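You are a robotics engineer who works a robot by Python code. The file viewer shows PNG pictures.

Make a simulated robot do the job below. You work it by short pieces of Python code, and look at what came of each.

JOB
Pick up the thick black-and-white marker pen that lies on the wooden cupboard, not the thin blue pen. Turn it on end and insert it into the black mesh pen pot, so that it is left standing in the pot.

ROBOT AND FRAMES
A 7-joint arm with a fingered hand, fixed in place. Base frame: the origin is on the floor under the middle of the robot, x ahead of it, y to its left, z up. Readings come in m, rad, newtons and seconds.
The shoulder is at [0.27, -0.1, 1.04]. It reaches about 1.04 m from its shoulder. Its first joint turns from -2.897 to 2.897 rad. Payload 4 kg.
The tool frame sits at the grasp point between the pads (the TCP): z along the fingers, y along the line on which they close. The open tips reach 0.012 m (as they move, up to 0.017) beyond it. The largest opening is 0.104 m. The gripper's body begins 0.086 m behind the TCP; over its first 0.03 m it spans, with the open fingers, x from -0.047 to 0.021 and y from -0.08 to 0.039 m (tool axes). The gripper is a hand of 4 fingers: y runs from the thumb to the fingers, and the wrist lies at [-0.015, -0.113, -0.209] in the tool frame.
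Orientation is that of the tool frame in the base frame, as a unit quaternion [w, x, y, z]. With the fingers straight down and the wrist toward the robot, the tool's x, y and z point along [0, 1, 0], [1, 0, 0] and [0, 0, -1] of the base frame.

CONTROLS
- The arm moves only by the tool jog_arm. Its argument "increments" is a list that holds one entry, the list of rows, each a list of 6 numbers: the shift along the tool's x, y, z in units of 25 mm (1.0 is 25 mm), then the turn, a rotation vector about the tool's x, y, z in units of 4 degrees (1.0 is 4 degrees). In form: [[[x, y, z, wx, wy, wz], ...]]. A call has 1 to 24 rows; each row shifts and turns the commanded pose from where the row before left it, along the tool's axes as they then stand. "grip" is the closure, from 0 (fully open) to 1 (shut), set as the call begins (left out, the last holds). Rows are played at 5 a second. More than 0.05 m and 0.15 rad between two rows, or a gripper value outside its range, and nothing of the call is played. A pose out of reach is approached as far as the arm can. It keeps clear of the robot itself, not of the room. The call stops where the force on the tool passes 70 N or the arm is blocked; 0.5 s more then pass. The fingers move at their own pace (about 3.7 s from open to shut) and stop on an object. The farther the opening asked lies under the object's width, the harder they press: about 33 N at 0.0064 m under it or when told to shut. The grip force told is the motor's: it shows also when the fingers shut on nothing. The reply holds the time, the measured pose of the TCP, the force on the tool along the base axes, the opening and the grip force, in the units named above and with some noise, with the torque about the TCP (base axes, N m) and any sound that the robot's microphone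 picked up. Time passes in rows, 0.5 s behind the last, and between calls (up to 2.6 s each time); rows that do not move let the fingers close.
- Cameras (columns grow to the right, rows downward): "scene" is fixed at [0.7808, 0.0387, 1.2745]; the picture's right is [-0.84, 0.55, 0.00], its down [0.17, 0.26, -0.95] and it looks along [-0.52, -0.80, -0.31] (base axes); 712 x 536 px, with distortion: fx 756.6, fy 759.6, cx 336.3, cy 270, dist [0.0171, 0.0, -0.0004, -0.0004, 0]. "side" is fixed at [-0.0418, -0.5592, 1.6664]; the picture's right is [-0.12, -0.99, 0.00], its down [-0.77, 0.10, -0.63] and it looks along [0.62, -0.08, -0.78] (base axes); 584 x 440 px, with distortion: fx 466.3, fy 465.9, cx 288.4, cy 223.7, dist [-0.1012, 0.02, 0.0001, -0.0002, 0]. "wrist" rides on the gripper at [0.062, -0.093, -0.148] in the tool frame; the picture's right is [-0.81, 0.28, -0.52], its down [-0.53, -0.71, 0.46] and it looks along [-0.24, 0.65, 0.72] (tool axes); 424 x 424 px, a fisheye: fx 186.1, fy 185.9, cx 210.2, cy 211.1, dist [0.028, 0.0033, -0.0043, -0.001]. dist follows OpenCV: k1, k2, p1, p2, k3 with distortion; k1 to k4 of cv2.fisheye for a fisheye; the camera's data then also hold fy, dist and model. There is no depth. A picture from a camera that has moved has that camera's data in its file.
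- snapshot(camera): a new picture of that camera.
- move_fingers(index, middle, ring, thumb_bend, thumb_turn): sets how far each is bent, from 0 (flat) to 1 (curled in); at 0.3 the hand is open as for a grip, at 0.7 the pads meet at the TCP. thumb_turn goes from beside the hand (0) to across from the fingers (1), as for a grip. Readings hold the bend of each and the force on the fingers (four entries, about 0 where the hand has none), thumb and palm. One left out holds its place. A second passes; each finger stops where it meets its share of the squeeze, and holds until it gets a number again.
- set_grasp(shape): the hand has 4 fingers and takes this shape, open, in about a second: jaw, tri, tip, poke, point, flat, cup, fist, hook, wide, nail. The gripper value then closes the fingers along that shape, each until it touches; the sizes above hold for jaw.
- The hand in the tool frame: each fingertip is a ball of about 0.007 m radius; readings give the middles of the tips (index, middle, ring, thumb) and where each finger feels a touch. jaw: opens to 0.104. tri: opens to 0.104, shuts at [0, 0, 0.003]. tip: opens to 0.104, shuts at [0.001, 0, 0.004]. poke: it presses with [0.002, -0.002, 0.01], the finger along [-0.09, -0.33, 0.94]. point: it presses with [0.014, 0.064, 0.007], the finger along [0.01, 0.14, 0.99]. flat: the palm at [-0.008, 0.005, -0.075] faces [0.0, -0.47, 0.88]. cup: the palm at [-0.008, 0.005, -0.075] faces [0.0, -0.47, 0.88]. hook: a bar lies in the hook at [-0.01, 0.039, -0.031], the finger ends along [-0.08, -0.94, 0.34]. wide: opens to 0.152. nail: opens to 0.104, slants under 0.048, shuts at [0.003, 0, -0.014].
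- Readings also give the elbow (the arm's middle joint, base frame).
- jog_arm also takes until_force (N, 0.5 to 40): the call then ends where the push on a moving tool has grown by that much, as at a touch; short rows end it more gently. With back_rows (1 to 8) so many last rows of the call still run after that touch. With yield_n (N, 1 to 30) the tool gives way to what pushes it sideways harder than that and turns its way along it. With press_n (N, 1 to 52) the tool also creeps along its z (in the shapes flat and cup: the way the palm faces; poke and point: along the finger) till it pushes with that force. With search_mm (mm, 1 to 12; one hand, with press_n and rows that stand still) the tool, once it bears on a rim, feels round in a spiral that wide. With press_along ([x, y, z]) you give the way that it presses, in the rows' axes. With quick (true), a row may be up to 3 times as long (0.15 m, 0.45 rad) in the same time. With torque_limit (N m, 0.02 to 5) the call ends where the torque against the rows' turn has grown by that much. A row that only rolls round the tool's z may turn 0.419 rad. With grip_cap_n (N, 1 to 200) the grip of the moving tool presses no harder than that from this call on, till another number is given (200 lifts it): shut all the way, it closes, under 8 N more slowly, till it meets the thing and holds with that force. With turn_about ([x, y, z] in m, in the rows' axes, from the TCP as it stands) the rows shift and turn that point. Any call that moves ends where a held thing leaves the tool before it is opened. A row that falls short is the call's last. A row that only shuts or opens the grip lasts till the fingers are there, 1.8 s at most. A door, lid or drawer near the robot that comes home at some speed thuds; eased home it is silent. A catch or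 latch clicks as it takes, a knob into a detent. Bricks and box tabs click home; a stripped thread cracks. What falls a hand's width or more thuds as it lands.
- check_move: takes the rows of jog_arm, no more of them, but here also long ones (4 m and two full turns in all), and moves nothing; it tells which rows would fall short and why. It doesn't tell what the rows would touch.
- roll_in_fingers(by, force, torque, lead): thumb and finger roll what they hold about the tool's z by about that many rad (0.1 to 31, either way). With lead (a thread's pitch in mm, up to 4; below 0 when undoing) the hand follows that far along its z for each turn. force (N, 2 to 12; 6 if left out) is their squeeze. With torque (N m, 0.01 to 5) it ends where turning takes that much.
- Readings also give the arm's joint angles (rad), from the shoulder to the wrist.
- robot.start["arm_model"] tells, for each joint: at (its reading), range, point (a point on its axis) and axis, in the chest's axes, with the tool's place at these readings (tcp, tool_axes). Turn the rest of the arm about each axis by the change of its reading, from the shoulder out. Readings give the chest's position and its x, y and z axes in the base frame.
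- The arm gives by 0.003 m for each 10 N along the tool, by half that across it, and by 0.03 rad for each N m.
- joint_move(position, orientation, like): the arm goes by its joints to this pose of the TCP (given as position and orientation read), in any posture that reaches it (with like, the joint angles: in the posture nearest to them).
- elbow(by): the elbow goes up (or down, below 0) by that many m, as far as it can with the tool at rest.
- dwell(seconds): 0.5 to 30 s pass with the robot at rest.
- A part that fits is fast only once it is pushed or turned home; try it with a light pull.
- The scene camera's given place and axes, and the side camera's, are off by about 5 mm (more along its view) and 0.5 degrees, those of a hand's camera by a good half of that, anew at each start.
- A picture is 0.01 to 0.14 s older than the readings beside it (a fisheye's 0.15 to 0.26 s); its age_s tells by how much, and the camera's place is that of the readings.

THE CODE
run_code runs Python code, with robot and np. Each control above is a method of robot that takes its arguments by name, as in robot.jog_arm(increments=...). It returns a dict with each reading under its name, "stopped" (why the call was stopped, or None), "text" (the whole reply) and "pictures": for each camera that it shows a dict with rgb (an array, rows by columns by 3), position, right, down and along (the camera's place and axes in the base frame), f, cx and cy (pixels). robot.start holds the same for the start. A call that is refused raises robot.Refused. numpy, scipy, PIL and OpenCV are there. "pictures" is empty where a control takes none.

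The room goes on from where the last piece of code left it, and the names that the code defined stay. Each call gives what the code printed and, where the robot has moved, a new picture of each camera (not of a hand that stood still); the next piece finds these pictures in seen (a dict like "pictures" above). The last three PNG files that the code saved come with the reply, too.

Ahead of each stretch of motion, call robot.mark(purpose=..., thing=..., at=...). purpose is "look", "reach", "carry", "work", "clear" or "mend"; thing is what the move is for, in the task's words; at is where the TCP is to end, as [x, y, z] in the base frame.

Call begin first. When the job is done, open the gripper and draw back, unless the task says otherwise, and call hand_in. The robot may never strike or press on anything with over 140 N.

Request:
begin()

```text
The code runs in /workdir/runs/start0.
t: 0.0
position: [0.3363, -0.3213, 1.1288]
orientation: [-0.001, 0.707, 0.707, 0.0]
ft_force: [-1.0, -0.6, 0.0]
moment: [0.01, 0.01, 0.04]
width: 0.1038
grip_force: 0.0
shape: jaw
bend: [0.3, 0.3, 0.3, 0.3, 0.97]
finger forces: [0.1, 0.0, 0.0, 0.0, 0.0, 0.0]
fingertips: [[0.0055, 0.0578, 0.0029], [-0.0108, 0.0589, 0.0042], [-0.0284, 0.0593, -0.0006], [0.0, -0.0594, 0.0017]]
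joint angles: [0.497, -0.682, -0.757, 2.353, 0.166, 1.068, -1.253]
elbow: [0.0421, -0.0074, 1.3881]
chest position: [0.2712, -0.0004, 1.0399]
chest axes: [[1.0, 0.0004, -0.001], [-0.0004, 1.0, 0.0009], [0.001, -0.0009, 1.0]]
at 0 s; pictures: scene, wrist, side
```

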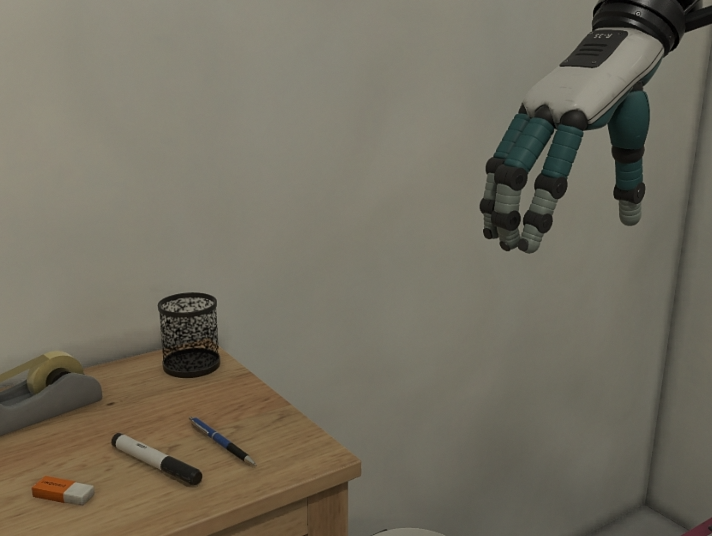

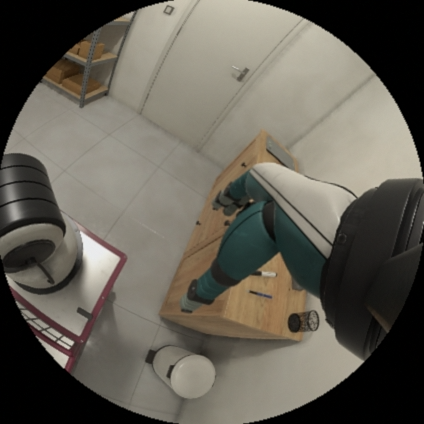

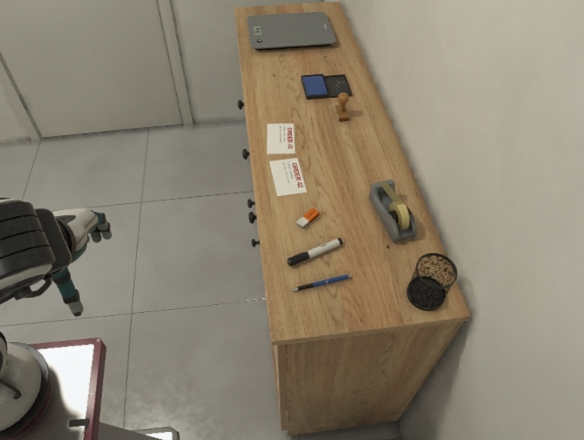

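```python
import cv2, pprint
from PIL import Image
S=robot.start
print(S.keys())
pprint.pprint(S['arm_model'])
for k,p in S['pictures'].items():
    print(k,{a:b for a,b in p.items() if a!='rgb'})
def crop(p,x0,y0,x1,y1,s,name):
    im=Image.fromarray(p['rgb'][y0:y1,x0:x1]).resize(((x1-x0)*s,(y1-y0)*s),Image.BICUBIC); im.save(name)
P=S['pictures']
crop(P['scene'],90,400,280,510,6,'a.png')
crop(P['side'],270,215,480,345,6,'b.png')
crop(P['scene'],130,275,260,395,8,'c.png')
```

```text
dict_keys(['stopped', 'text', 't', 'position', 'orientation', 'ft_force', 'moment', 'width', 'grip_force', 'shape', 'bend', 'finger forces', 'fingertips', 'joint angles', 'elbow', 'chest position', 'chest axes', 'pictures', 'arm_model'])
{'at': [0.49794, -0.68312, -0.75765, 2.35201, 0.16546, 1.06762, -1.25315],
 'axis': [[0.001, -0.0009, -1.0],
          [0.4775, 0.8786, -0.0003],
          [-0.5554, 0.3022, 0.7748],
          [0.8148, 0.3842, 0.4342],
          [0.5093, -0.8322, -0.2193],
          [0.758, 0.313, 0.5723],
          [0.6027, -0.0005, -0.798]],
 'point': [[-0.0009, -0.0992, -0.1429],
           [-0.001, -0.099, 0.001],
           [-0.0717, -0.0606, 0.0996],
           [-0.2299, -0.0059, 0.3479],
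           [-0.1797, -0.122, 0.3566],
           [-0.0495, -0.3348, 0.3005],
           [-0.0073, -0.3348, 0.2446]],
 'range': [[-2.86234, 2.86234],
           [-1.46608, 2.05949],
           [-2.56563, 2.56563],
           [0.03491, 2.56563],
           [-2.86234, 2.86234],
           [-2.00713, 2.00713],
           [-3.00197, 3.00197]],
 'slides': [False, False, False, False, False, False, False],
 'tcp': [0.0642, -0.3199, 0.0914],
 'tool_axes': [[-0.0004, 1.0, -0.0008],
               [1.0, 0.0004, 0.0011],
               [0.0011, -0.0008, -1.0]]}
scene {'position': array([0.7808, 0.0387, 1.2745]), 'right': array([-0.8364,  0.5481,  0.    ]), 'down': array([ 0.169 ,  0.2579, -0.9513]), 'along': array([-0.5214, -0.7956, -0.3084]), 'f': 756.6, 'cx': 336.3, 'cy': 270.0, 'fy': 759.6, 'dist': array([ 0.0171,  0.    , -0.0004, -0.0004,  0.    ]), 'model': 'radial', 'age_s': 0.049}
wrist {'position': array([ 0.2429, -0.2595,  1.2765]), 'right': array([ 0.2753, -0.8111,  0.516 ]), 'down': array([-0.7128, -0.5324, -0.4565]), 'along': array([ 0.6451, -0.2421, -0.7247]), 'f': 186.1, 'cx': 210.2, 'cy': 211.1, 'fy': 185.9, 'dist': array([ 0.028 ,  0.0033, -0.0043, -0.001 ]), 'model': 'fisheye', 'age_s': 0.196}
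side {'position': array([-0.0418, -0.5592,  1.6664]), 'right': array([-0.1249, -0.9922,  0.    ]), 'down': array([-0.7741,  0.0974, -0.6255]), 'along': array([ 0.6206, -0.0781, -0.7802]), 'f': 466.3, 'cx': 288.4, 'cy': 223.7, 'fy': 465.9, 'dist': array([-1.012e-01,  2.000e-02,  1.000e-04, -2.000e-04,  0.000e+00]), 'model': 'radial', 'age_s': 0.048}
at 0 s; pictures: a.png, b.png, c.png
```

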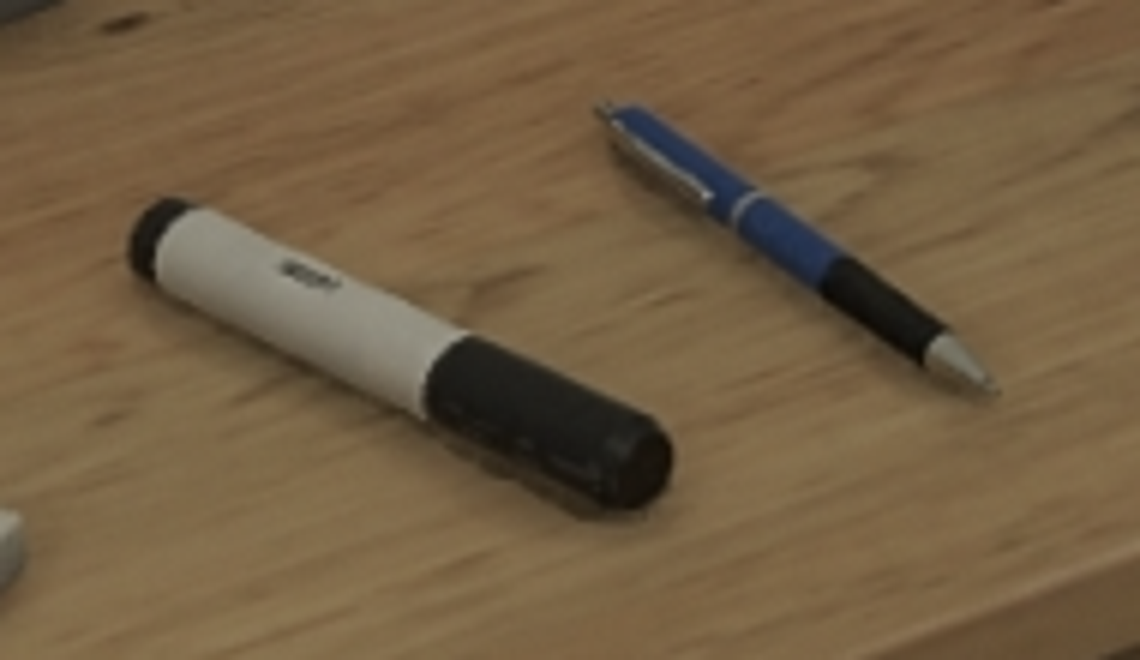

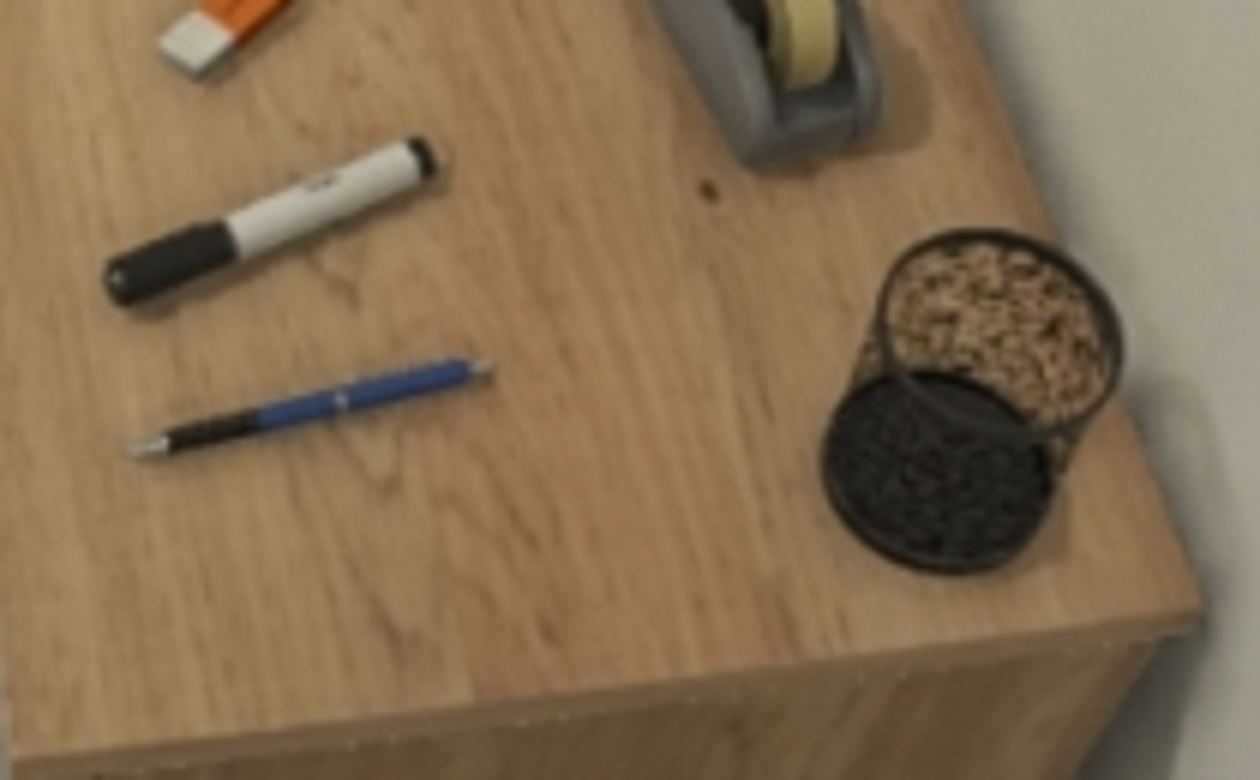

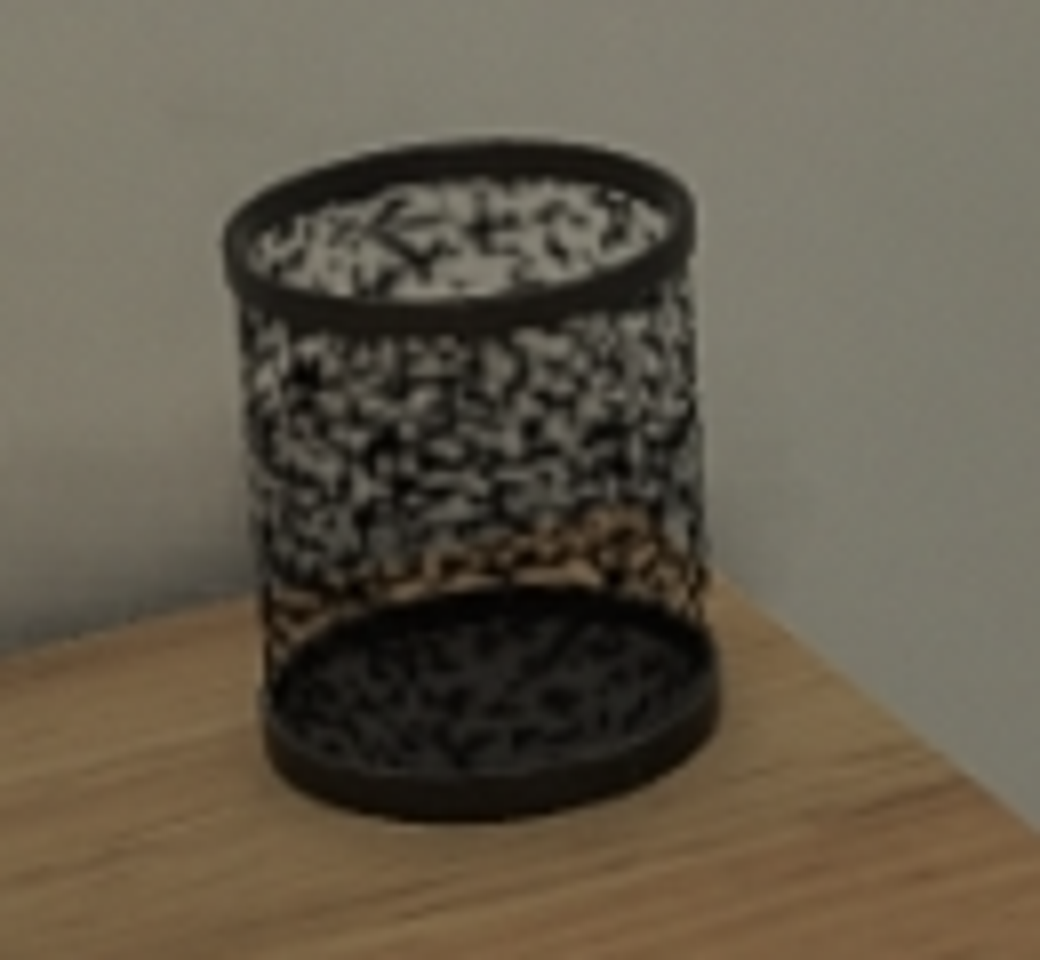

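```python
from scipy.spatial.transform import Rotation as Rot, Slerp
np.set_printoptions(precision=4,suppress=True,linewidth=150)
def KK(p): return np.array([[p['f'],0,p['cx']],[0,p['fy'],p['cy']],[0,0,1.]])
def RC(p): return np.array([p['right'],p['down'],p['along']]).T
def ray(p,uv):
    a=np.array(uv,float).reshape(1,1,2)
    n=(cv2.fisheye.undistortPoints(a,KK(p),np.array(p['dist'])) if p['model']=='fisheye' else cv2.undistortPoints(a,KK(p),np.array(p['dist']))).ravel()
    d=RC(p)@np.r_[n,1]; return np.array(p['position']),d/np.linalg.norm(d)
def proj(p,X):
    X=np.atleast_2d(X); c=((X-p['position'])@RC(p)).reshape(-1,1,3)
    f=cv2.fisheye.projectPoints if p['model']=='fisheye' else cv2.projectPoints
    return f(c,np.zeros(3),np.zeros(3),KK(p),np.array(p['dist']))[0].reshape(-1,2)
def tri(*rs):
    A=sum(np.eye(3)-np.outer(d,d) for o,d in rs); b=sum((np.eye(3)-np.outer(d,d))@o for o,d in rs)
    X=np.linalg.solve(A,b); return X,[round(float(np.linalg.norm(np.cross(X-o,d))),4) for o,d in rs]
def onz(p,uv,z):
    o,d=ray(p,uv); return o+d*(z-o[2])/d[2]
def U(x0,y0,s): return lambda u,v:(x0+(u+.5)/s-.5,y0+(v+.5)/s-.5)
A=U(90,400,6);B=U(270,215,6);C=U(130,275,8)
pairs={'cap end':(A(640,467),B(108,285)),'tail':(A(155,235),B(435,155)),'capjoin':(A(455,378),B(230,241)),'pen tip':(A(1000,393),B(124,453)),'pen top':(A(600,107),B(494,368)),'pen ring':(A(745,208),B(342,400)),
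'pot top':(C(460,222),B(1002,331)),'pot bot':(C(492,722),B(938,476)),'knot':(A(123,22),B(709,189)),'corner':((361,462),(272,342)),'corner2':((219,346),B(1203,603))}
for k,(a,b) in pairs.items(): print(k,*tri(ray(P['scene'],a),ray(P['side'],b)))
crop(P['scene'],460,0,712,270,4,'a.png')
crop(P['side'],0,180,140,330,6,'b.png')
crop(P['wrist'],140,110,424,380,4,'c.png')
```

```text
cap end [ 0.524  -0.6276  0.8186] [0.002, 0.002]
tail [ 0.5691 -0.7582  0.8155] [0.0021, 0.0021]
capjoin [ 0.5395 -0.6752  0.8167] [0.0015, 0.0015]
pen tip [ 0.4559 -0.624   0.8123] [0.0032, 0.0032]
pen top [ 0.4751 -0.7617  0.8127] [0.0015, 0.0015]
pen ring [ 0.4682 -0.7049  0.8144] [0.0013, 0.0013]
pot top [ 0.4112 -0.908   0.9055] [0.0012, 0.0012]
pot bot [ 0.4115 -0.909   0.8101] [0.0019, 0.0019]
knot [ 0.5443 -0.8599  0.8094] [0.0023, 0.0023]
corner [ 0.3481 -0.5742  0.8045] [0.0022, 0.0022]
corner2 [ 0.3442 -0.981   0.8031] [0.0123, 0.0123]
at 0 s; pictures: a.png, b.png, c.png
```

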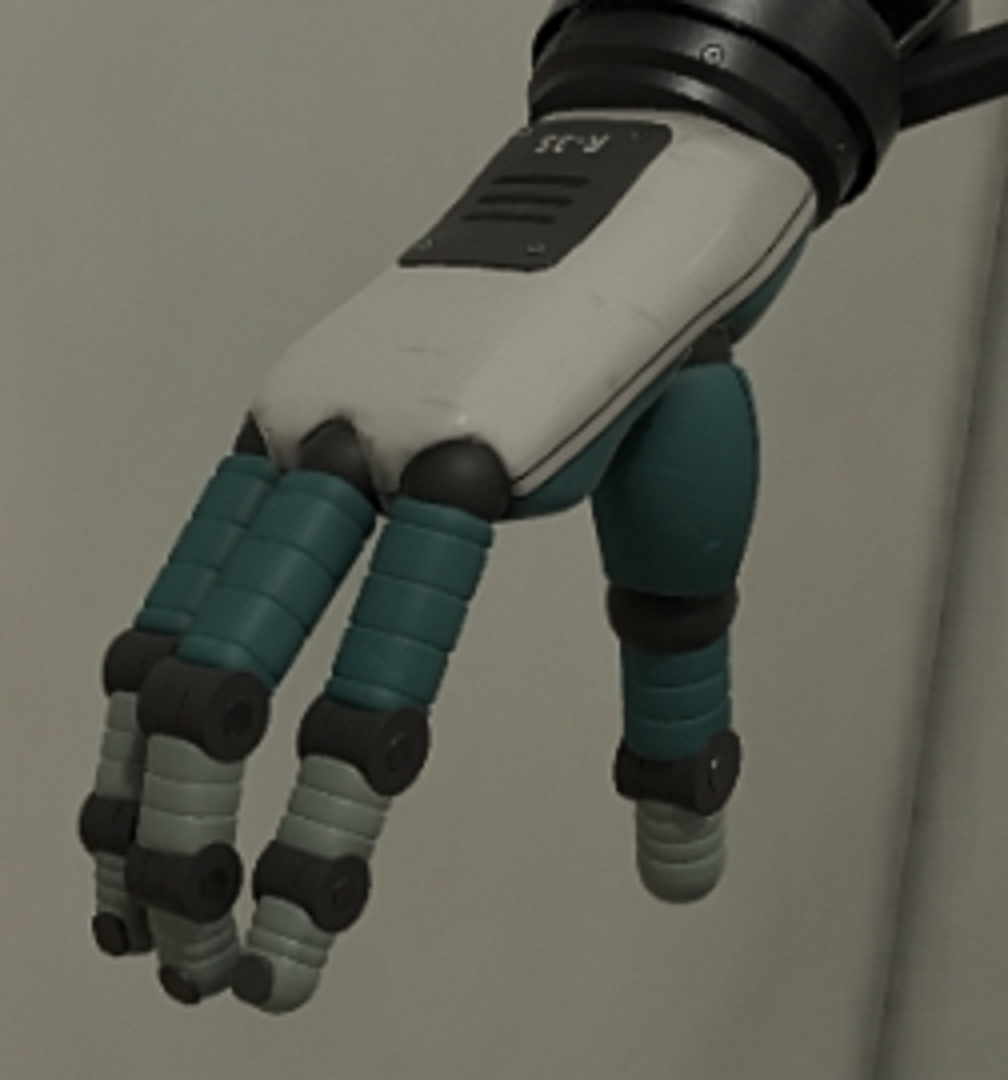

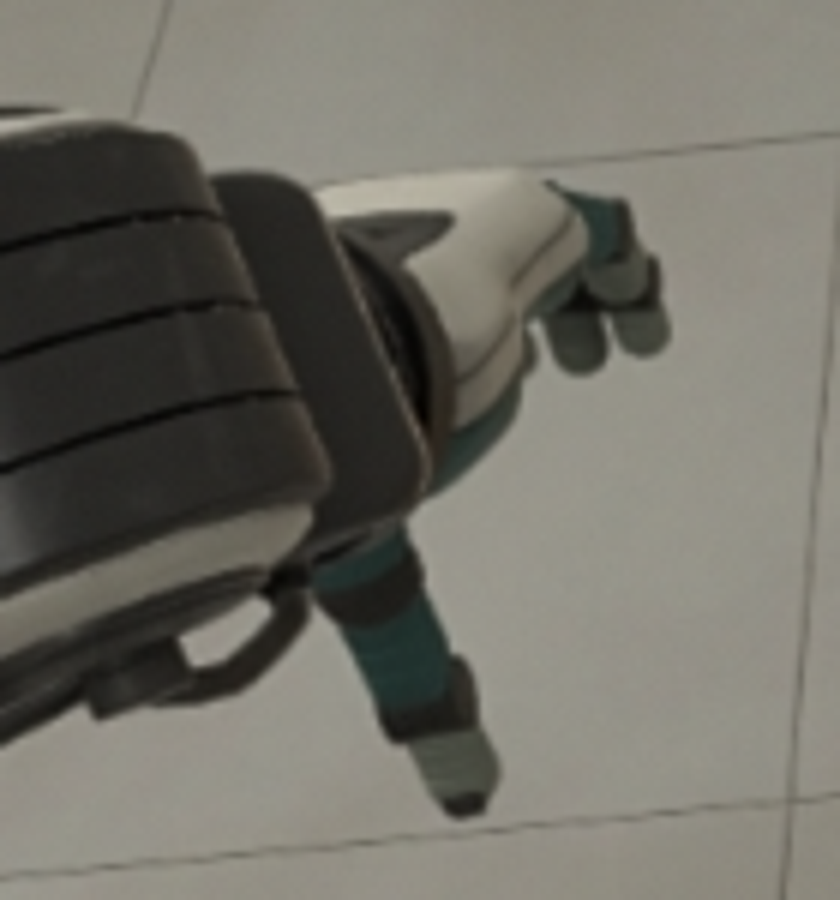

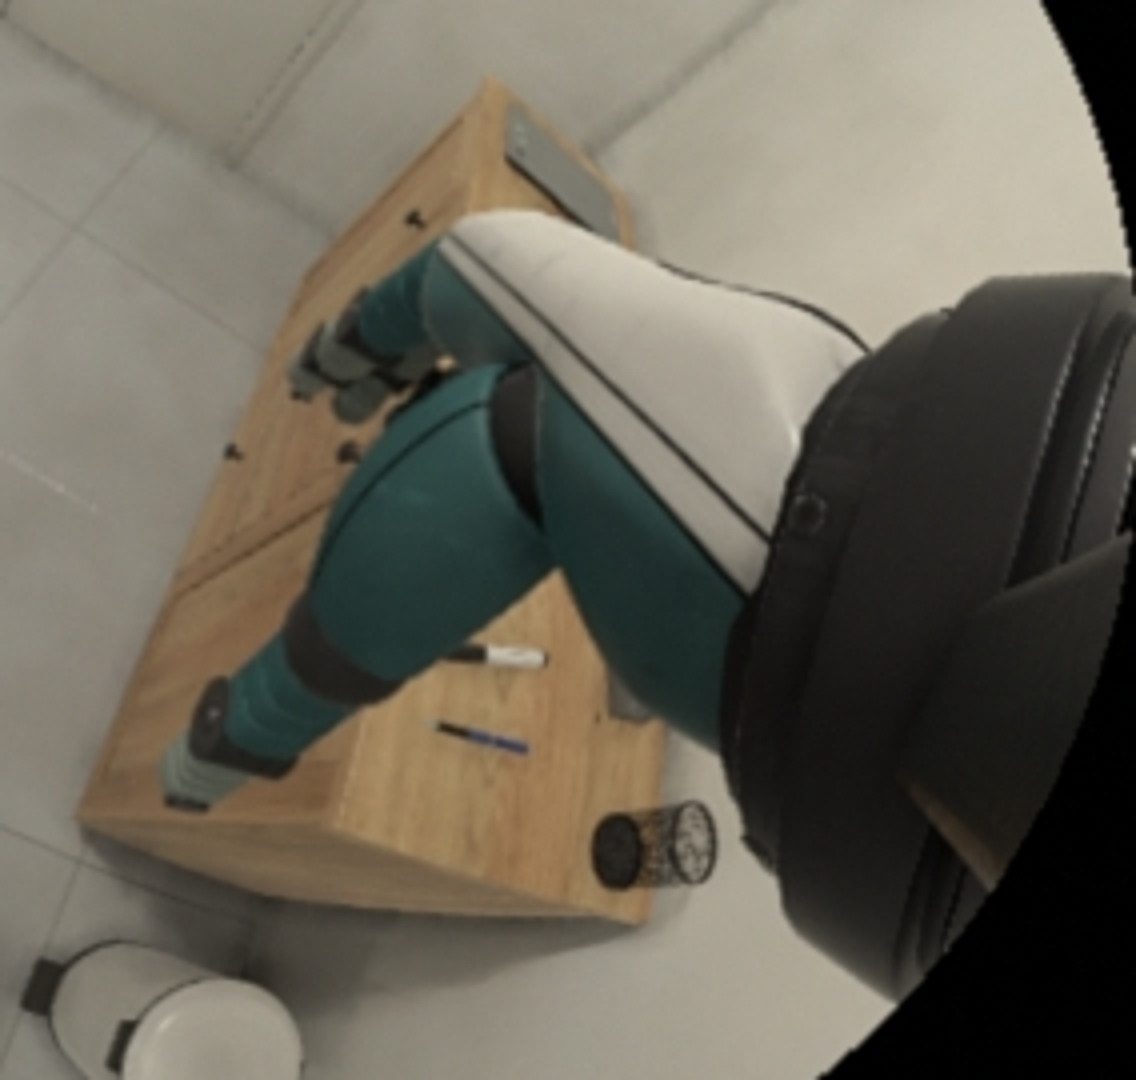

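```python
zt=0.807
for n,uv in {'eraser a':(296,224),'eraser b':(303,228),'eraser c':(320,213),'eraser d':(313,208),'tape a':B(750,168),'tape b':B(872,140),'backcorner':B(1203,603),'back far':(341,3),'front far':(236,8),'frontcorner':(272,342)}.items(): print(n,onz(P['side'],uv,zt))
# diameters
def dia(p,a,b,X):
    o,d=ray(p,a);_,e=ray(p,b); return np.linalg.norm(X-o)*np.arccos(d@e)
print('body',dia(P['scene'],A(335,267),A(294,346),np.array([.553,-.715,.817])),'cap',dia(P['scene'],A(570,372),A(525,468),np.array([.53,-.65,.817])))
print('pot',dia(P['scene'],C(222,245),C(697,210),np.array([.411,-.908,.905])),dia(P['side'],B(877,315),B(1126,355),np.array([.411,-.908,.905])))
AM=S['arm_model']; CP=np.array(S['chest position']); CA=np.array(S['chest axes']).T
def fk(q,full=False):
    R=np.eye(3);t=np.zeros(3);pts=[]
    for a,p,q0,qq in zip(AM['axis'],AM['point'],AM['at'],q):
        a=np.array(a);a/=np.linalg.norm(a);p=np.array(p)
        pts.append(CP+CA@(R@p+t))
        r=Rot.from_rotvec(a*(qq-q0)).as_matrix(); t=R@(p-r@p)+t; R=R@r
    X=CP+CA@(R@np.array(AM['tcp'])+t); RR=CA@R@np.array(AM['tool_axes']).T
    return (X,RR,np.array(pts)) if full else (X,RR)
def q2R(q): return Rot.from_quat([q[1],q[2],q[3],q[0]]).as_matrix()
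def pose(r): return np.array(r['position']),q2R(r['orientation'])
def ik(X,R,q):
    q=np.array(q,float)
    def e(q):
        x,r=fk(q); return np.r_[X-x,0.3*Rot.from_matrix(R@r.T).as_rotvec()]
    for i in range(30):
        e0=e(q)
        if np.linalg.norm(e0)<1e-4: break
        J=np.array([(e(q+1e-5*np.eye(7)[j])-e0)/1e-5 for j in range(7)]).T
        q=q-J.T@np.linalg.solve(J@J.T+1e-5*np.eye(6),e0)
        q=np.clip(q,*np.array(AM['range']).T)
    return q,np.linalg.norm(e0)
def rows_of(path):
    out=[]
    for (p0,R0),(p1,R1) in zip(path[:-1],path[1:]):
        out.append(np.r_[R0.T@(p1-p0)/0.025,Rot.from_matrix(R0.T@R1).as_rotvec()/np.radians(4)].tolist())
    return out
def line(a,b,n,ease=True):
    s=np.linspace(0,1,n+1)
    if ease: s=s*s*(3-2*s)
    sl=Slerp([0,1],Rot.from_matrix([a[1],b[1]]))
    return [(a[0]+(b[0]-a[0])*u,sl(u).as_matrix()) for u in s]
cap=np.array([.524,-.6276,.817]); tail=np.array([.5691,-.7582,.817])
ax=(cap-tail)/np.linalg.norm(cap-tail)
dn=np.array([0,0,-1.]); Rg=np.array([ax,np.cross(dn,ax),dn]).T
G=tail+ax*0.028
p0=pose(S)
def Rplace(yaw,tilt):
    f=np.array([np.sin(yaw),-np.cos(yaw),0]); z=f*np.cos(tilt)+dn*np.sin(tilt); x=dn*np.cos(tilt)-f*np.sin(tilt)
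    return np.array([x,np.cross(z,x),z]).T
for yaw in (-20,0,19):
    Rp=Rplace(np.radians(yaw),np.radians(5))
    W=[p0,(G+[0,0,.07],Rg),(G,Rg),(G+[0,0,.1],Rg),(np.array([.411,-.908,1.05]),Rp),(np.array([.411,-.908,.925]),Rp)]
    q=S['joint angles']; print('yaw',yaw)
    for a,b in zip(W[:-1],W[1:]):
        for X,R in line(a,b,8): q,er=ik(X,R,q)
        pts=fk(q,True)[2]; print(q,round(er,4),'elbow',pts[3],'wrist',pts[5])
    print(robot.check_move(increments=[rows_of(W)])['text'])
```

```text
eraser a [ 0.6387 -0.6629  0.807 ]
eraser b [ 0.6247 -0.6776  0.807 ]
eraser c [ 0.6651 -0.7249  0.807 ]
eraser d [ 0.6829 -0.7106  0.807 ]
tape a [ 0.556  -0.8806  0.807 ]
tape b [ 0.5631 -0.9316  0.807 ]
backcorner [ 0.3533 -0.9891  0.807 ]
back far [ 1.7289 -0.9922  0.807 ]
front far [ 1.7378 -0.5773  0.807 ]
frontcorner [ 0.3487 -0.5757  0.807 ]
body 0.01588495259266569 cap 0.018062103894812304
pot 0.08156139642010778 0.0797811644779835
yaw -20
[-1.4776 -1.0619 -2.4035  1.1743  0.0202  1.0475 -1.5874] 0.0 elbow [ 0.2613 -0.4851  1.2215] wrist [ 0.4576 -0.783   1.0962]
[-1.4847 -1.1557 -2.425   1.185  -0.001   0.9629 -1.6344] 0.0 elbow [ 0.2621 -0.5005  1.1841] wrist [ 0.4576 -0.783   1.0262]
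[-1.4771 -1.0262 -2.3951  1.1584  0.029   1.0896 -1.5669] 0.0 elbow [ 0.262  -0.4783  1.2353] wrist [ 0.4576 -0.783   1.1262]
[-1.3511 -0.786  -2.5656  1.7115 -0.0798 -0.7426 -1.8607] 0.0001 elbow [ 0.221  -0.4202  1.3166] wrist [ 0.3752 -0.6746  1.0832]
[-1.3509 -1.0237 -2.5656  1.6958 -0.1721 -0.9226 -1.9146] 0.0001 elbow [ 0.2088 -0.4747  1.2327] wrist [ 0.3752 -0.6746  0.9582]
every row is in reach
fingertips at the last pose, as now bent (base frame): [[0.464, -0.93, 0.921], [0.464, -0.933, 0.938], [0.465, -0.93, 0.955], [0.354, -0.89, 0.927]]
yaw 0
[-1.4776 -1.0619 -2.4035  1.1743  0.0202  1.0475 -1.5874] 0.0 elbow [ 0.2613 -0.4851  1.2215] wrist [ 0.4576 -0.783   1.0962]
[-1.4847 -1.1557 -2.425   1.185  -0.001   0.9629 -1.6344] 0.0 elbow [ 0.2621 -0.5005  1.1841] wrist [ 0.4576 -0.783   1.0262]
[-1.4771 -1.0262 -2.3951  1.1584  0.029   1.0896 -1.5669] 0.0 elbow [ 0.262  -0.4783  1.2353] wrist [ 0.4576 -0.783   1.1262]
[-0.8787 -1.24   -1.824   1.6469 -0.3826 -0.2924 -2.3469] 0.0 elbow [ 0.0422 -0.4356  1.169 ] wrist [ 0.2975 -0.7009  1.0832]
[-0.8949 -1.4661 -1.8845  1.6312 -0.6189 -0.3678 -2.3268] 0.0008 elbow [ 0.0354 -0.4534  1.0728] wrist [ 0.2974 -0.701   0.9587]
every row is in reach
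fingertips at the last pose, as now bent (base frame): [[0.469, -0.91, 0.921], [0.47, -0.913, 0.938], [0.47, -0.91, 0.955], [0.352, -0.91, 0.927]]
yaw 19
[-1.4776 -1.0619 -2.4035  1.1743  0.0202  1.0475 -1.5874] 0.0 elbow [ 0.2613 -0.4851  1.2215] wrist [ 0.4576 -0.783   1.0962]
[-1.4847 -1.1557 -2.425   1.185  -0.001   0.9629 -1.6344] 0.0 elbow [ 0.2621 -0.5005  1.1841] wrist [ 0.4576 -0.783   1.0262]
[-1.4771 -1.0262 -2.3951  1.1584  0.029   1.0896 -1.5669] 0.0 elbow [ 0.262  -0.4783  1.2353] wrist [ 0.4576 -0.783   1.1262]
[-0.8389 -1.4661 -1.587   1.4532 -0.152   0.2662 -2.8489] 0.0049 elbow [ 0.0183 -0.4401  1.0844] wrist [ 0.2365 -0.7489  1.0873]
[-0.8356 -1.4661 -1.6184  1.48   -0.1757  0.2266 -3.002 ] 0.1273 elbow [ 0.017  -0.4393  1.0832] wrist [ 0.2413 -0.7436  1.0734]
every row is in reach
fingertips at the last pose, as now bent (base frame): [[0.466, -0.891, 0.921], [0.468, -0.893, 0.938], [0.467, -0.891, 0.955], [0.355, -0.929, 0.927]]
at 0 s; pictures: scene, wrist, side
```

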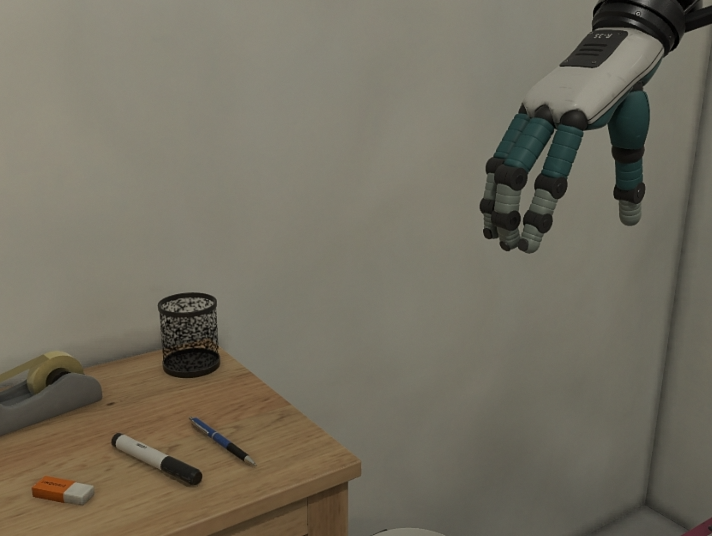

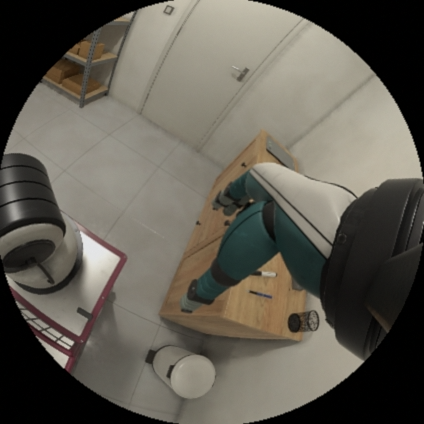

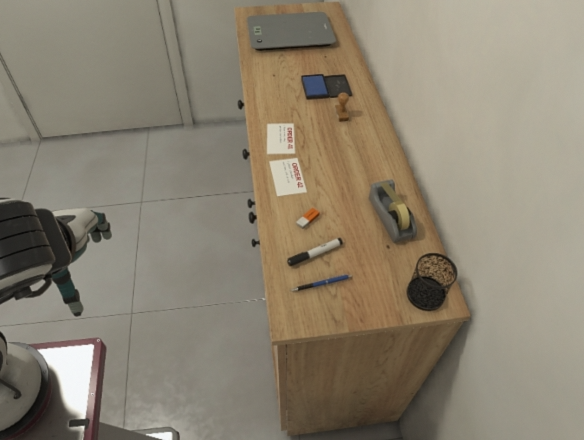

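```python
def bez(ctrl,Ra,Rb,n,r0=0,r1=1):
    from math import comb
    ctrl=np.array(ctrl);m=len(ctrl)-1
    t=np.linspace(0,1,400); c=sum(comb(m,i)*(t**i*(1-t)**(m-i))[:,None]*ctrl[i] for i in range(m+1))
    L=np.r_[0,np.cumsum(np.linalg.norm(np.diff(c,axis=0),axis=1))];L/=L[-1]
    s=np.linspace(0,1,n+1);s=s*s*(3-2*s)
    sl=Slerp([0,1],Rot.from_matrix([Ra,Rb]))
    return [(np.array([np.interp(u,L,c[:,k]) for k in range(3)]),sl(np.clip((u-r0)/(r1-r0),0,1)).as_matrix()) for u in s]
pre=G+[0,0,.045]
path=bez([p0[0],G+[0,0,.2],pre],p0[1],Rg,24,0,.85)
rows=rows_of(path); print(np.abs(rows).max(0))
print(robot.check_move(increments=[rows])['text'])
robot.mark(purpose='reach',thing='black-and-white marker pen',at=G.tolist())
r=robot.set_grasp(shape='tri'); print(r['text'])
r=robot.jog_arm(increments=[rows],grip=0.55); print(r['text']); print(pre)
```

```text
[1.2437 0.4788 0.7988 0.0012 0.0017 0.3494]
every row is in reach
fingertips at the last pose, as now bent (base frame): [[0.612, -0.707, 0.861], [0.619, -0.723, 0.86], [0.624, -0.739, 0.864], [0.504, -0.751, 0.862]]
t: 0.9
position: [0.3357, -0.3209, 1.1289]
orientation: [-0.001, 0.707, 0.707, 0.0]
ft_force: [0.2, -1.3, -0.2]
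moment: [0.02, -0.02, -0.02]
width: 0.1019
grip_force: 0.2
shape: tri
bend: [0.31, 0.3, 0.92, 0.3, 0.97]
finger forces: [0.0, 0.0, 0.0, 0.1, 0.2, 0.0]
fingertips: [[0.0094, 0.0578, 0.003], [-0.0089, 0.0596, 0.0042], [-0.0251, -0.0064, -0.05], [0.0, -0.0594, 0.0017]]
joint angles: [0.497, -0.682, -0.759, 2.353, 0.164, 1.068, -1.253]
elbow: [0.0421, -0.0074, 1.3881]
chest position: [0.2712, -0.0005, 1.0399]
chest axes: [[1.0, 0.0, -0.001], [0.0, 1.0, 0.0009], [0.001, -0.0009, 1.0]]
t: 6.8
position: [0.5592, -0.7313, 0.8634]
orientation: [-0.001, 0.581, 0.814, -0.001]
ft_force: [-0.7, 0.0, -0.3]
moment: [0.0, 0.0, 0.01]
width: 0.0466
grip_force: 0.1
shape: tri
bend: [0.52, 0.52, 0.95, 0.52, 1.0]
finger forces: [0.0, 0.0, 0.0, 0.0, 0.1, 0.0]
fingertips: [[0.0069, 0.0302, 0.0047], [-0.0095, 0.0307, 0.003], [-0.0248, -0.0066, -0.0542], [0.0006, -0.031, 0.0026]]
joint angles: [-1.389, -1.155, -2.201, 1.206, -0.222, 1.021, -1.463]
elbow: [0.232, -0.4957, 1.1921]
joints allow a turn about the tool's z of: [0.873, -1.222]
chest position: [0.2711, -0.003, 1.0391]
chest axes: [[1.0, 0.0, -0.0013], [0.0, 1.0, 0.0027], [0.0013, -0.0027, 1.0]]
[ 0.56   -0.7317  0.862 ]
at 7 s; pictures: scene, wrist, side
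```

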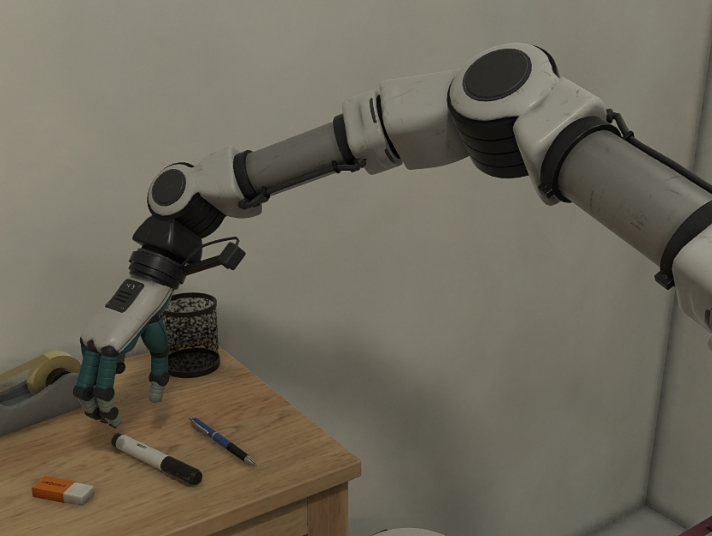

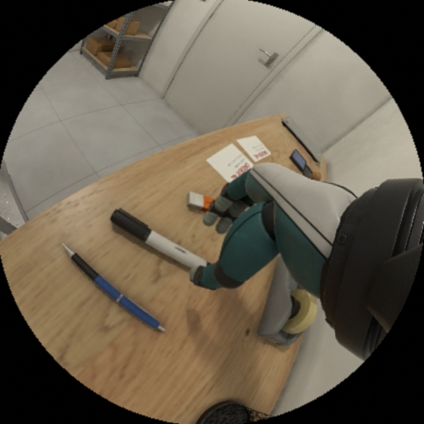

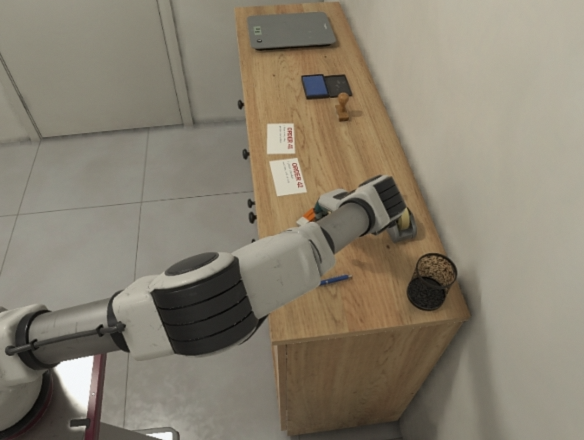

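```python
from PIL import ImageDraw
P1=dict(seen); r1=r
def tips(r):
    p,R=pose(r); return p+np.array(r['fingertips'])@R.T
def over(p,box,s,name,pts=(),rad=None,lines=()):
    x0,y0,x1,y1=box
    im=Image.fromarray(p['rgb'][y0:y1,x0:x1]).resize(((x1-x0)*s,(y1-y0)*s),Image.BICUBIC); d=ImageDraw.Draw(im)
    for i,X in enumerate(pts):
        u,v=(proj(p,X)[0]+.5-[x0,y0])*s-.5
        rr=3 if rad is None else rad[i]*p['f']/np.linalg.norm(X-p['position'])*s
        d.ellipse([u-rr,v-rr,u+rr,v+rr],outline=(255,0,0)); d.ellipse([u-1,v-1,u+1,v+1],fill=(255,0,0))
    for L in lines:
        uv=(proj(p,np.array(L))+.5-[x0,y0])*s-.5; d.line([tuple(a) for a in uv],fill=(0,255,0))
    im.save(name)
pts=list(tips(r))+[cap,tail,np.array([.5395,-.6752,.8167]),np.array([.4559,-.624,.8123]),np.array([.4751,-.7617,.8127]),np.array([.5443,-.8599,.8094])]
rad=[.007]*4+[.002]*6
over(P1['scene'],(60,340,270,500),6,'a.png',pts,rad)
over(P1['wrist'],(50,170,280,350),5,'b.png',pts,rad)
over(P['scene'],(460,130,680,270),5,'c.png',tips(S),rad)
```

```text
at 7 s; pictures: a.png, b.png, c.png
```

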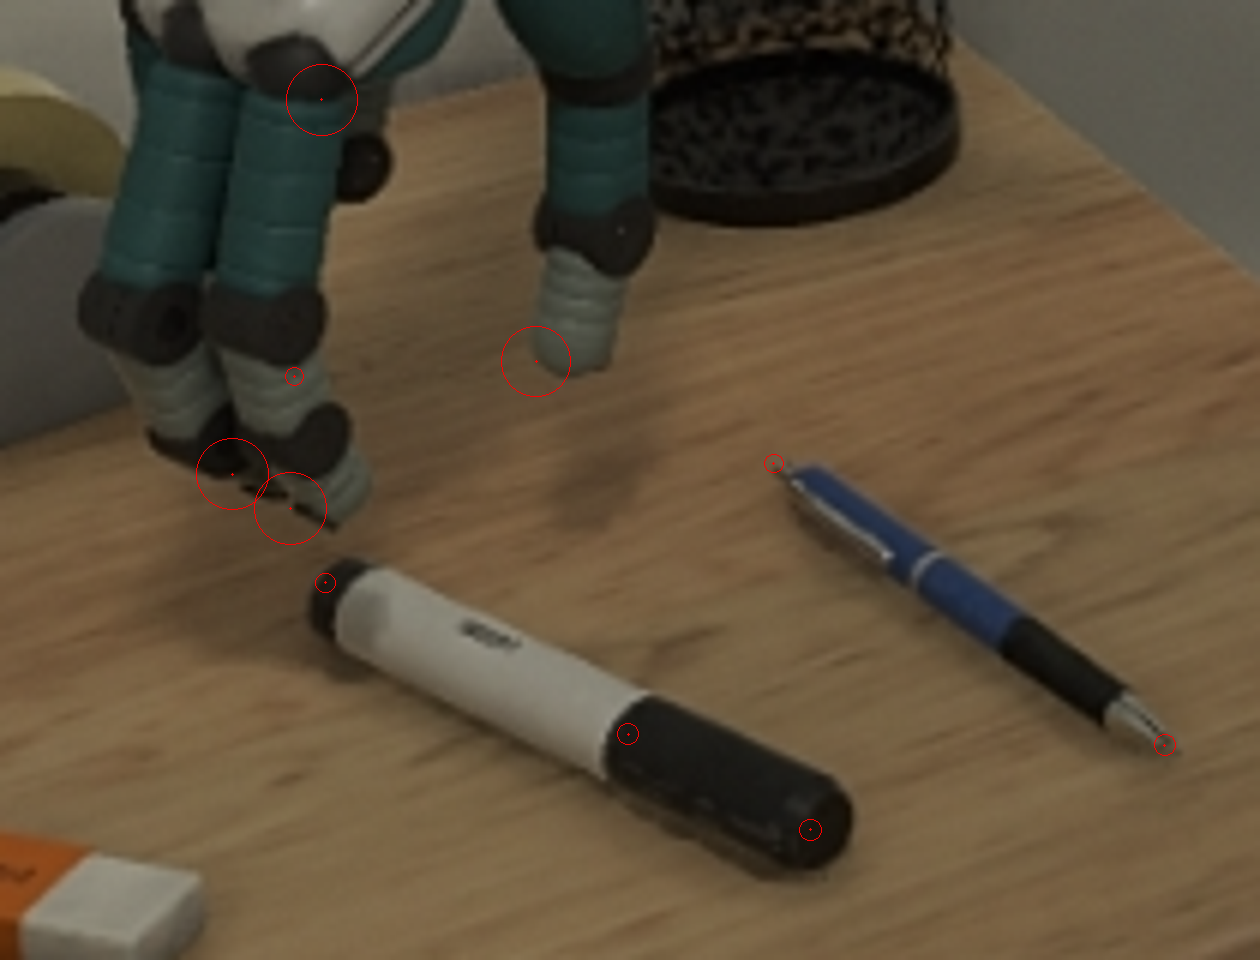

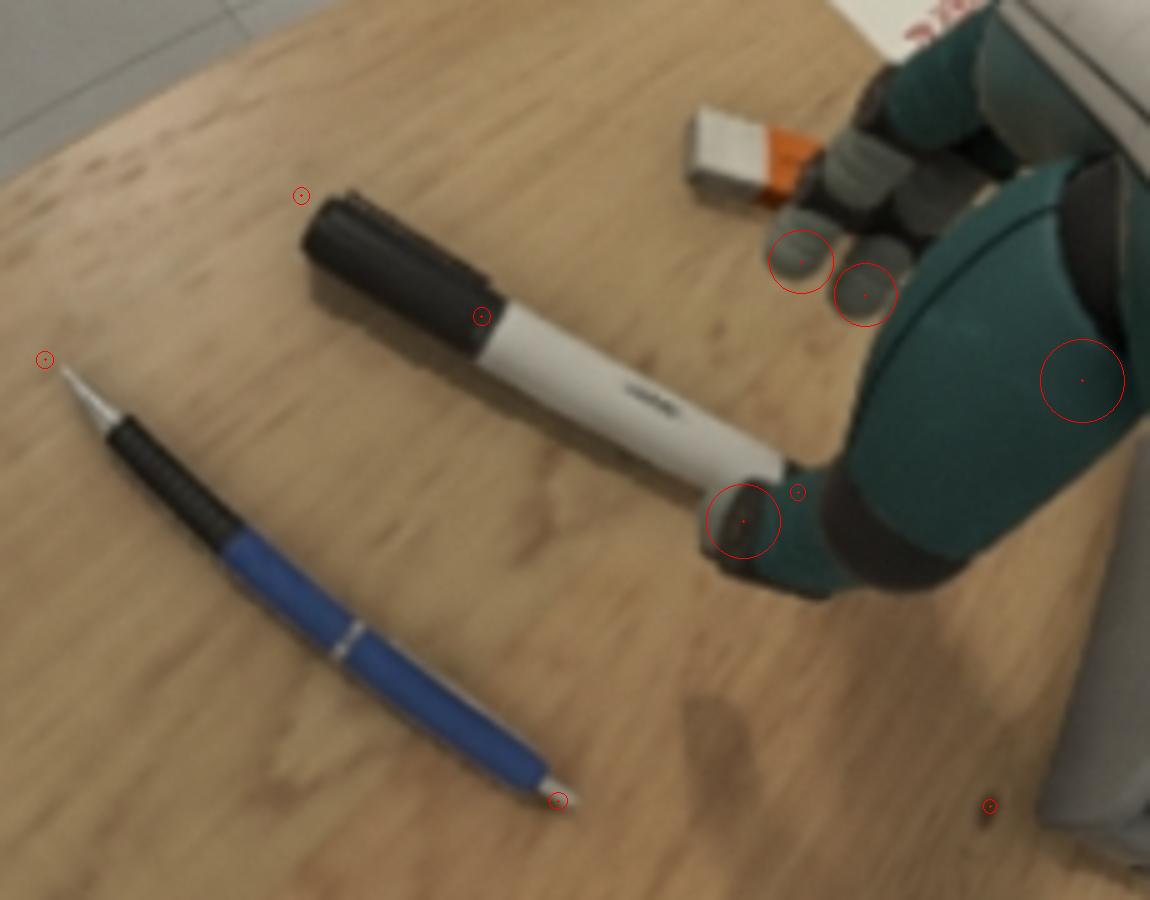

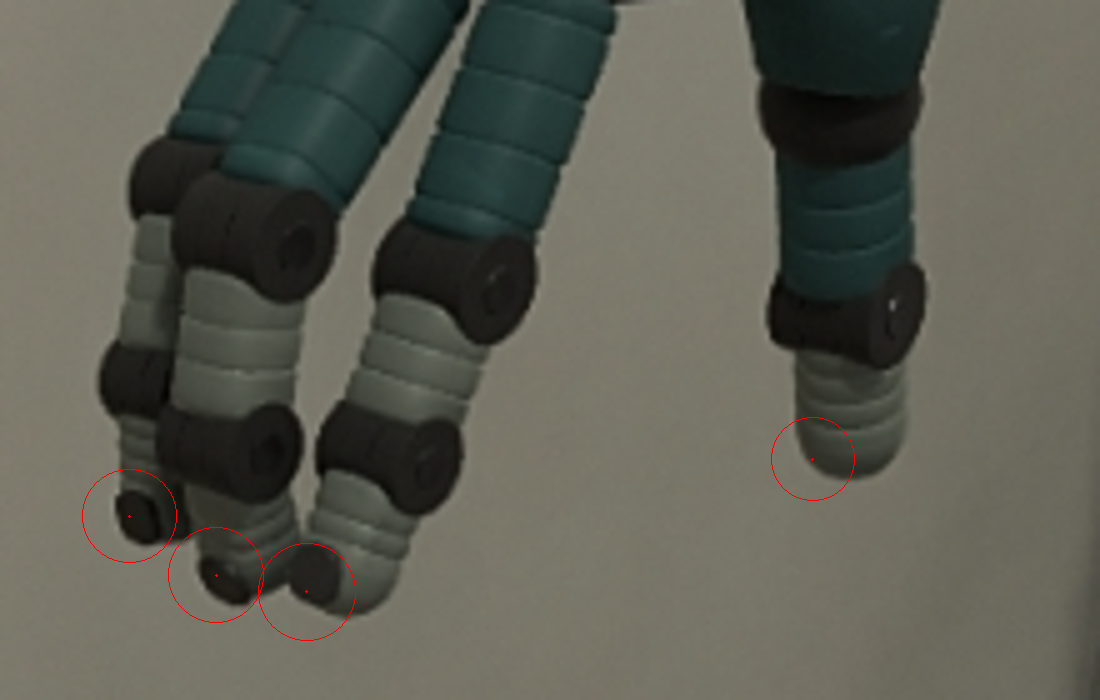

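```python
from scipy.optimize import least_squares
A1=U(60,340,6);W1=U(50,170,5);C0=U(460,130,5);W0=U(140,110,4);B0=U(0,180,6)
T0=tips(S);T1=tips(r1)
known=[('scene',T0[0],C0(350,568)),('scene',T0[1],C0(255,556)),('scene',T0[3],C0(851,430)),('scene',T1[0],A1(336,486)),('scene',T1[3],A1(573,340)),
('side',T0[1],B0(641,330)),('side',T0[2],B0(578,346)),('side',T0[3],B0(464,778)),('w1',T1[0],W1(797,250)),('w1',T1[1],W1(862,287))]
obs={k:[('scene',a),('side',b)] for k,(a,b) in pairs.items() if k!='corner2'}
obs['cap end']+=[('w1',W1(315,220))];obs['capjoin']+=[('w1',W1(490,330)),('w0',W0(486,655))]
obs['pen tip']+=[('w1',W1(62,367))];obs['pen top']+=[('w1',W1(578,803))];obs['pen ring']+=[('w1',W1(348,641))];obs['knot']+=[('w1',W1(988,812))]
obs['tail']+=[('w0',W0(549,659))];obs['pot top']+=[('w0',W0(696,842))];obs['pot bot']+=[('w0',W0(615,852))];obs['corner']+=[('w0',W0(338,824))]
views={'scene':(P['scene'],0),'side':(P['side'],1),'w0':(P['wrist'],2),'w1':(P1['wrist'],2)}
def adj(p,c):
    q=dict(p);R=RC(p);q['position']=p['position']+R@c[:3];R=R@Rot.from_rotvec(c[3:]).as_matrix();q['right'],q['down'],q['along']=R.T;return q
names=list(obs)
def res(x):
    c=x[:18].reshape(3,6);X=x[18:].reshape(-1,3);V={k:adj(p,c[i]) for k,(p,i) in views.items()}
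    sg=np.array([.005,.005,.008,.009,.009,.009])
    o=[c[0]/sg,c[1]/sg,c[2]/sg/.55]
    for v,Y,uv in known:o.append((proj(V[v],Y)[0]-uv)/1.0)
    for n,Y in zip(names,X):
        for v,uv in obs[n]:o.append((proj(V[v],Y)[0]-uv)/0.8)
    return np.concatenate(o)
x0=np.r_[np.zeros(18),np.concatenate([tri(*[ray(views[v][0],uv) for v,uv in obs[n]])[0] for n in names])]
sol=least_squares(res,x0,loss='soft_l1',x_scale=.005); cal=sol.x[:18].reshape(3,6);PT=dict(zip(names,sol.x[18:].reshape(-1,3)))
sd=np.sqrt(np.diag(np.linalg.inv(sol.jac.T@sol.jac)))[18:].reshape(-1,3)
print(cal,np.sqrt(np.mean(sol.fun**2)),np.abs(sol.fun).max())
for n,s in zip(names,sd):print(n,PT[n],s)
```

```text
[[-0.0038 -0.0013  0.0012 -0.0074 -0.0029  0.004 ]
 [ 0.0008  0.     -0.0008 -0.0023  0.0036  0.0017]
 [ 0.0013  0.0022  0.0031  0.0001 -0.0007 -0.0023]] 1.6430580582963978 11.396319381083558
cap end [ 0.5269 -0.635   0.8095] [0.0011 0.0013 0.0013]
tail [ 0.5733 -0.7658  0.807 ] [0.0012 0.0022 0.0018]
capjoin [ 0.5432 -0.6813  0.8088] [0.0011 0.0012 0.0013]
pen tip [ 0.4595 -0.6283  0.8043] [0.0012 0.0012 0.0013]
pen top [ 0.4795 -0.7695  0.8039] [0.0012 0.0015 0.0017]
pen ring [ 0.4714 -0.711   0.8061] [0.0012 0.0012 0.0015]
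pot top [ 0.4144 -0.9169  0.8962] [0.0015 0.0024 0.002 ]
pot bot [ 0.4146 -0.9184  0.7994] [0.0016 0.0025 0.0022]
knot [ 0.5482 -0.8686  0.7998] [0.0012 0.002  0.0018]
corner [ 0.3511 -0.5791  0.796 ] [0.0014 0.0017 0.0017]
at 7 s; pictures: none, as the robot has not moved
```

```python
V={k:adj(p,cal[i]) for k,(p,i) in views.items()}
for v,Y,uv in known:print(v,proj(V[v],Y)[0]-uv)
for n in names:print(n,[(v,np.round(proj(V[v],PT[n])[0]-uv,1)) for v,uv in obs[n]])
over(V['side'],(0,180,140,330),6,'a.png',T0,rad)
over(V['w0'],(140,110,424,380),4,'b.png',list(T0)+list(PT.values()))
```

```text
scene [-0.4585  0.1138]
scene [ 0.1794 -0.8023]
scene [0.2824 0.5204]
scene [-1.1077  0.0585]
scene [-0.0603 -0.2718]
side [-10.0151   3.81  ]
side [11.3963 -2.2165]
side [ 0.0402 -0.0363]
w1 [-0.2108  0.5973]
w1 [-0.2667 -0.0334]
cap end [('scene', array([0.2, 0.1])), ('side', array([0.7, 0.5])), ('w1', array([ 0.3, -0.5]))]
tail [('scene', array([-0. , -0.1])), ('side', array([0.1, 0.1])), ('w0', array([-0.6, -0.1]))]
capjoin [('scene', array([0.7, 0.1])), ('side', array([-0. , -0.2])), ('w1', array([0.6, 0.1])), ('w0', array([-0.3, -0.5]))]
pen tip [('scene', array([-0.6, -0.1])), ('side', array([-1. ,  0.3])), ('w1', array([-0.2,  0.2]))]
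pen top [('scene', array([-0.4,  0. ])), ('side', array([ 0.3, -0.6])), ('w1', array([-0.8,  0.2]))]
pen ring [('scene', array([0.9, 0.1])), ('side', array([-0. , -0.3])), ('w1', array([ 0.5, -0.1]))]
pot top [('scene', array([0.2, 0.2])), ('side', array([ 0.1, -0.1])), ('w0', array([ 0.7, -0.1]))]
pot bot [('scene', array([0. , 0.1])), ('side', array([-0. ,  0.1])), ('w0', array([ 0.4, -0.2]))]
knot [('scene', array([0., 0.])), ('side', array([-0. ,  0.3])), ('w1', array([ 0.2, -0.1]))]
corner [('scene', array([-0.2, -0.1])), ('side', array([-0.2, -0.2])), ('w0', array([-0.5,  0.9]))]
at 7 s; pictures: a.png, b.png
```

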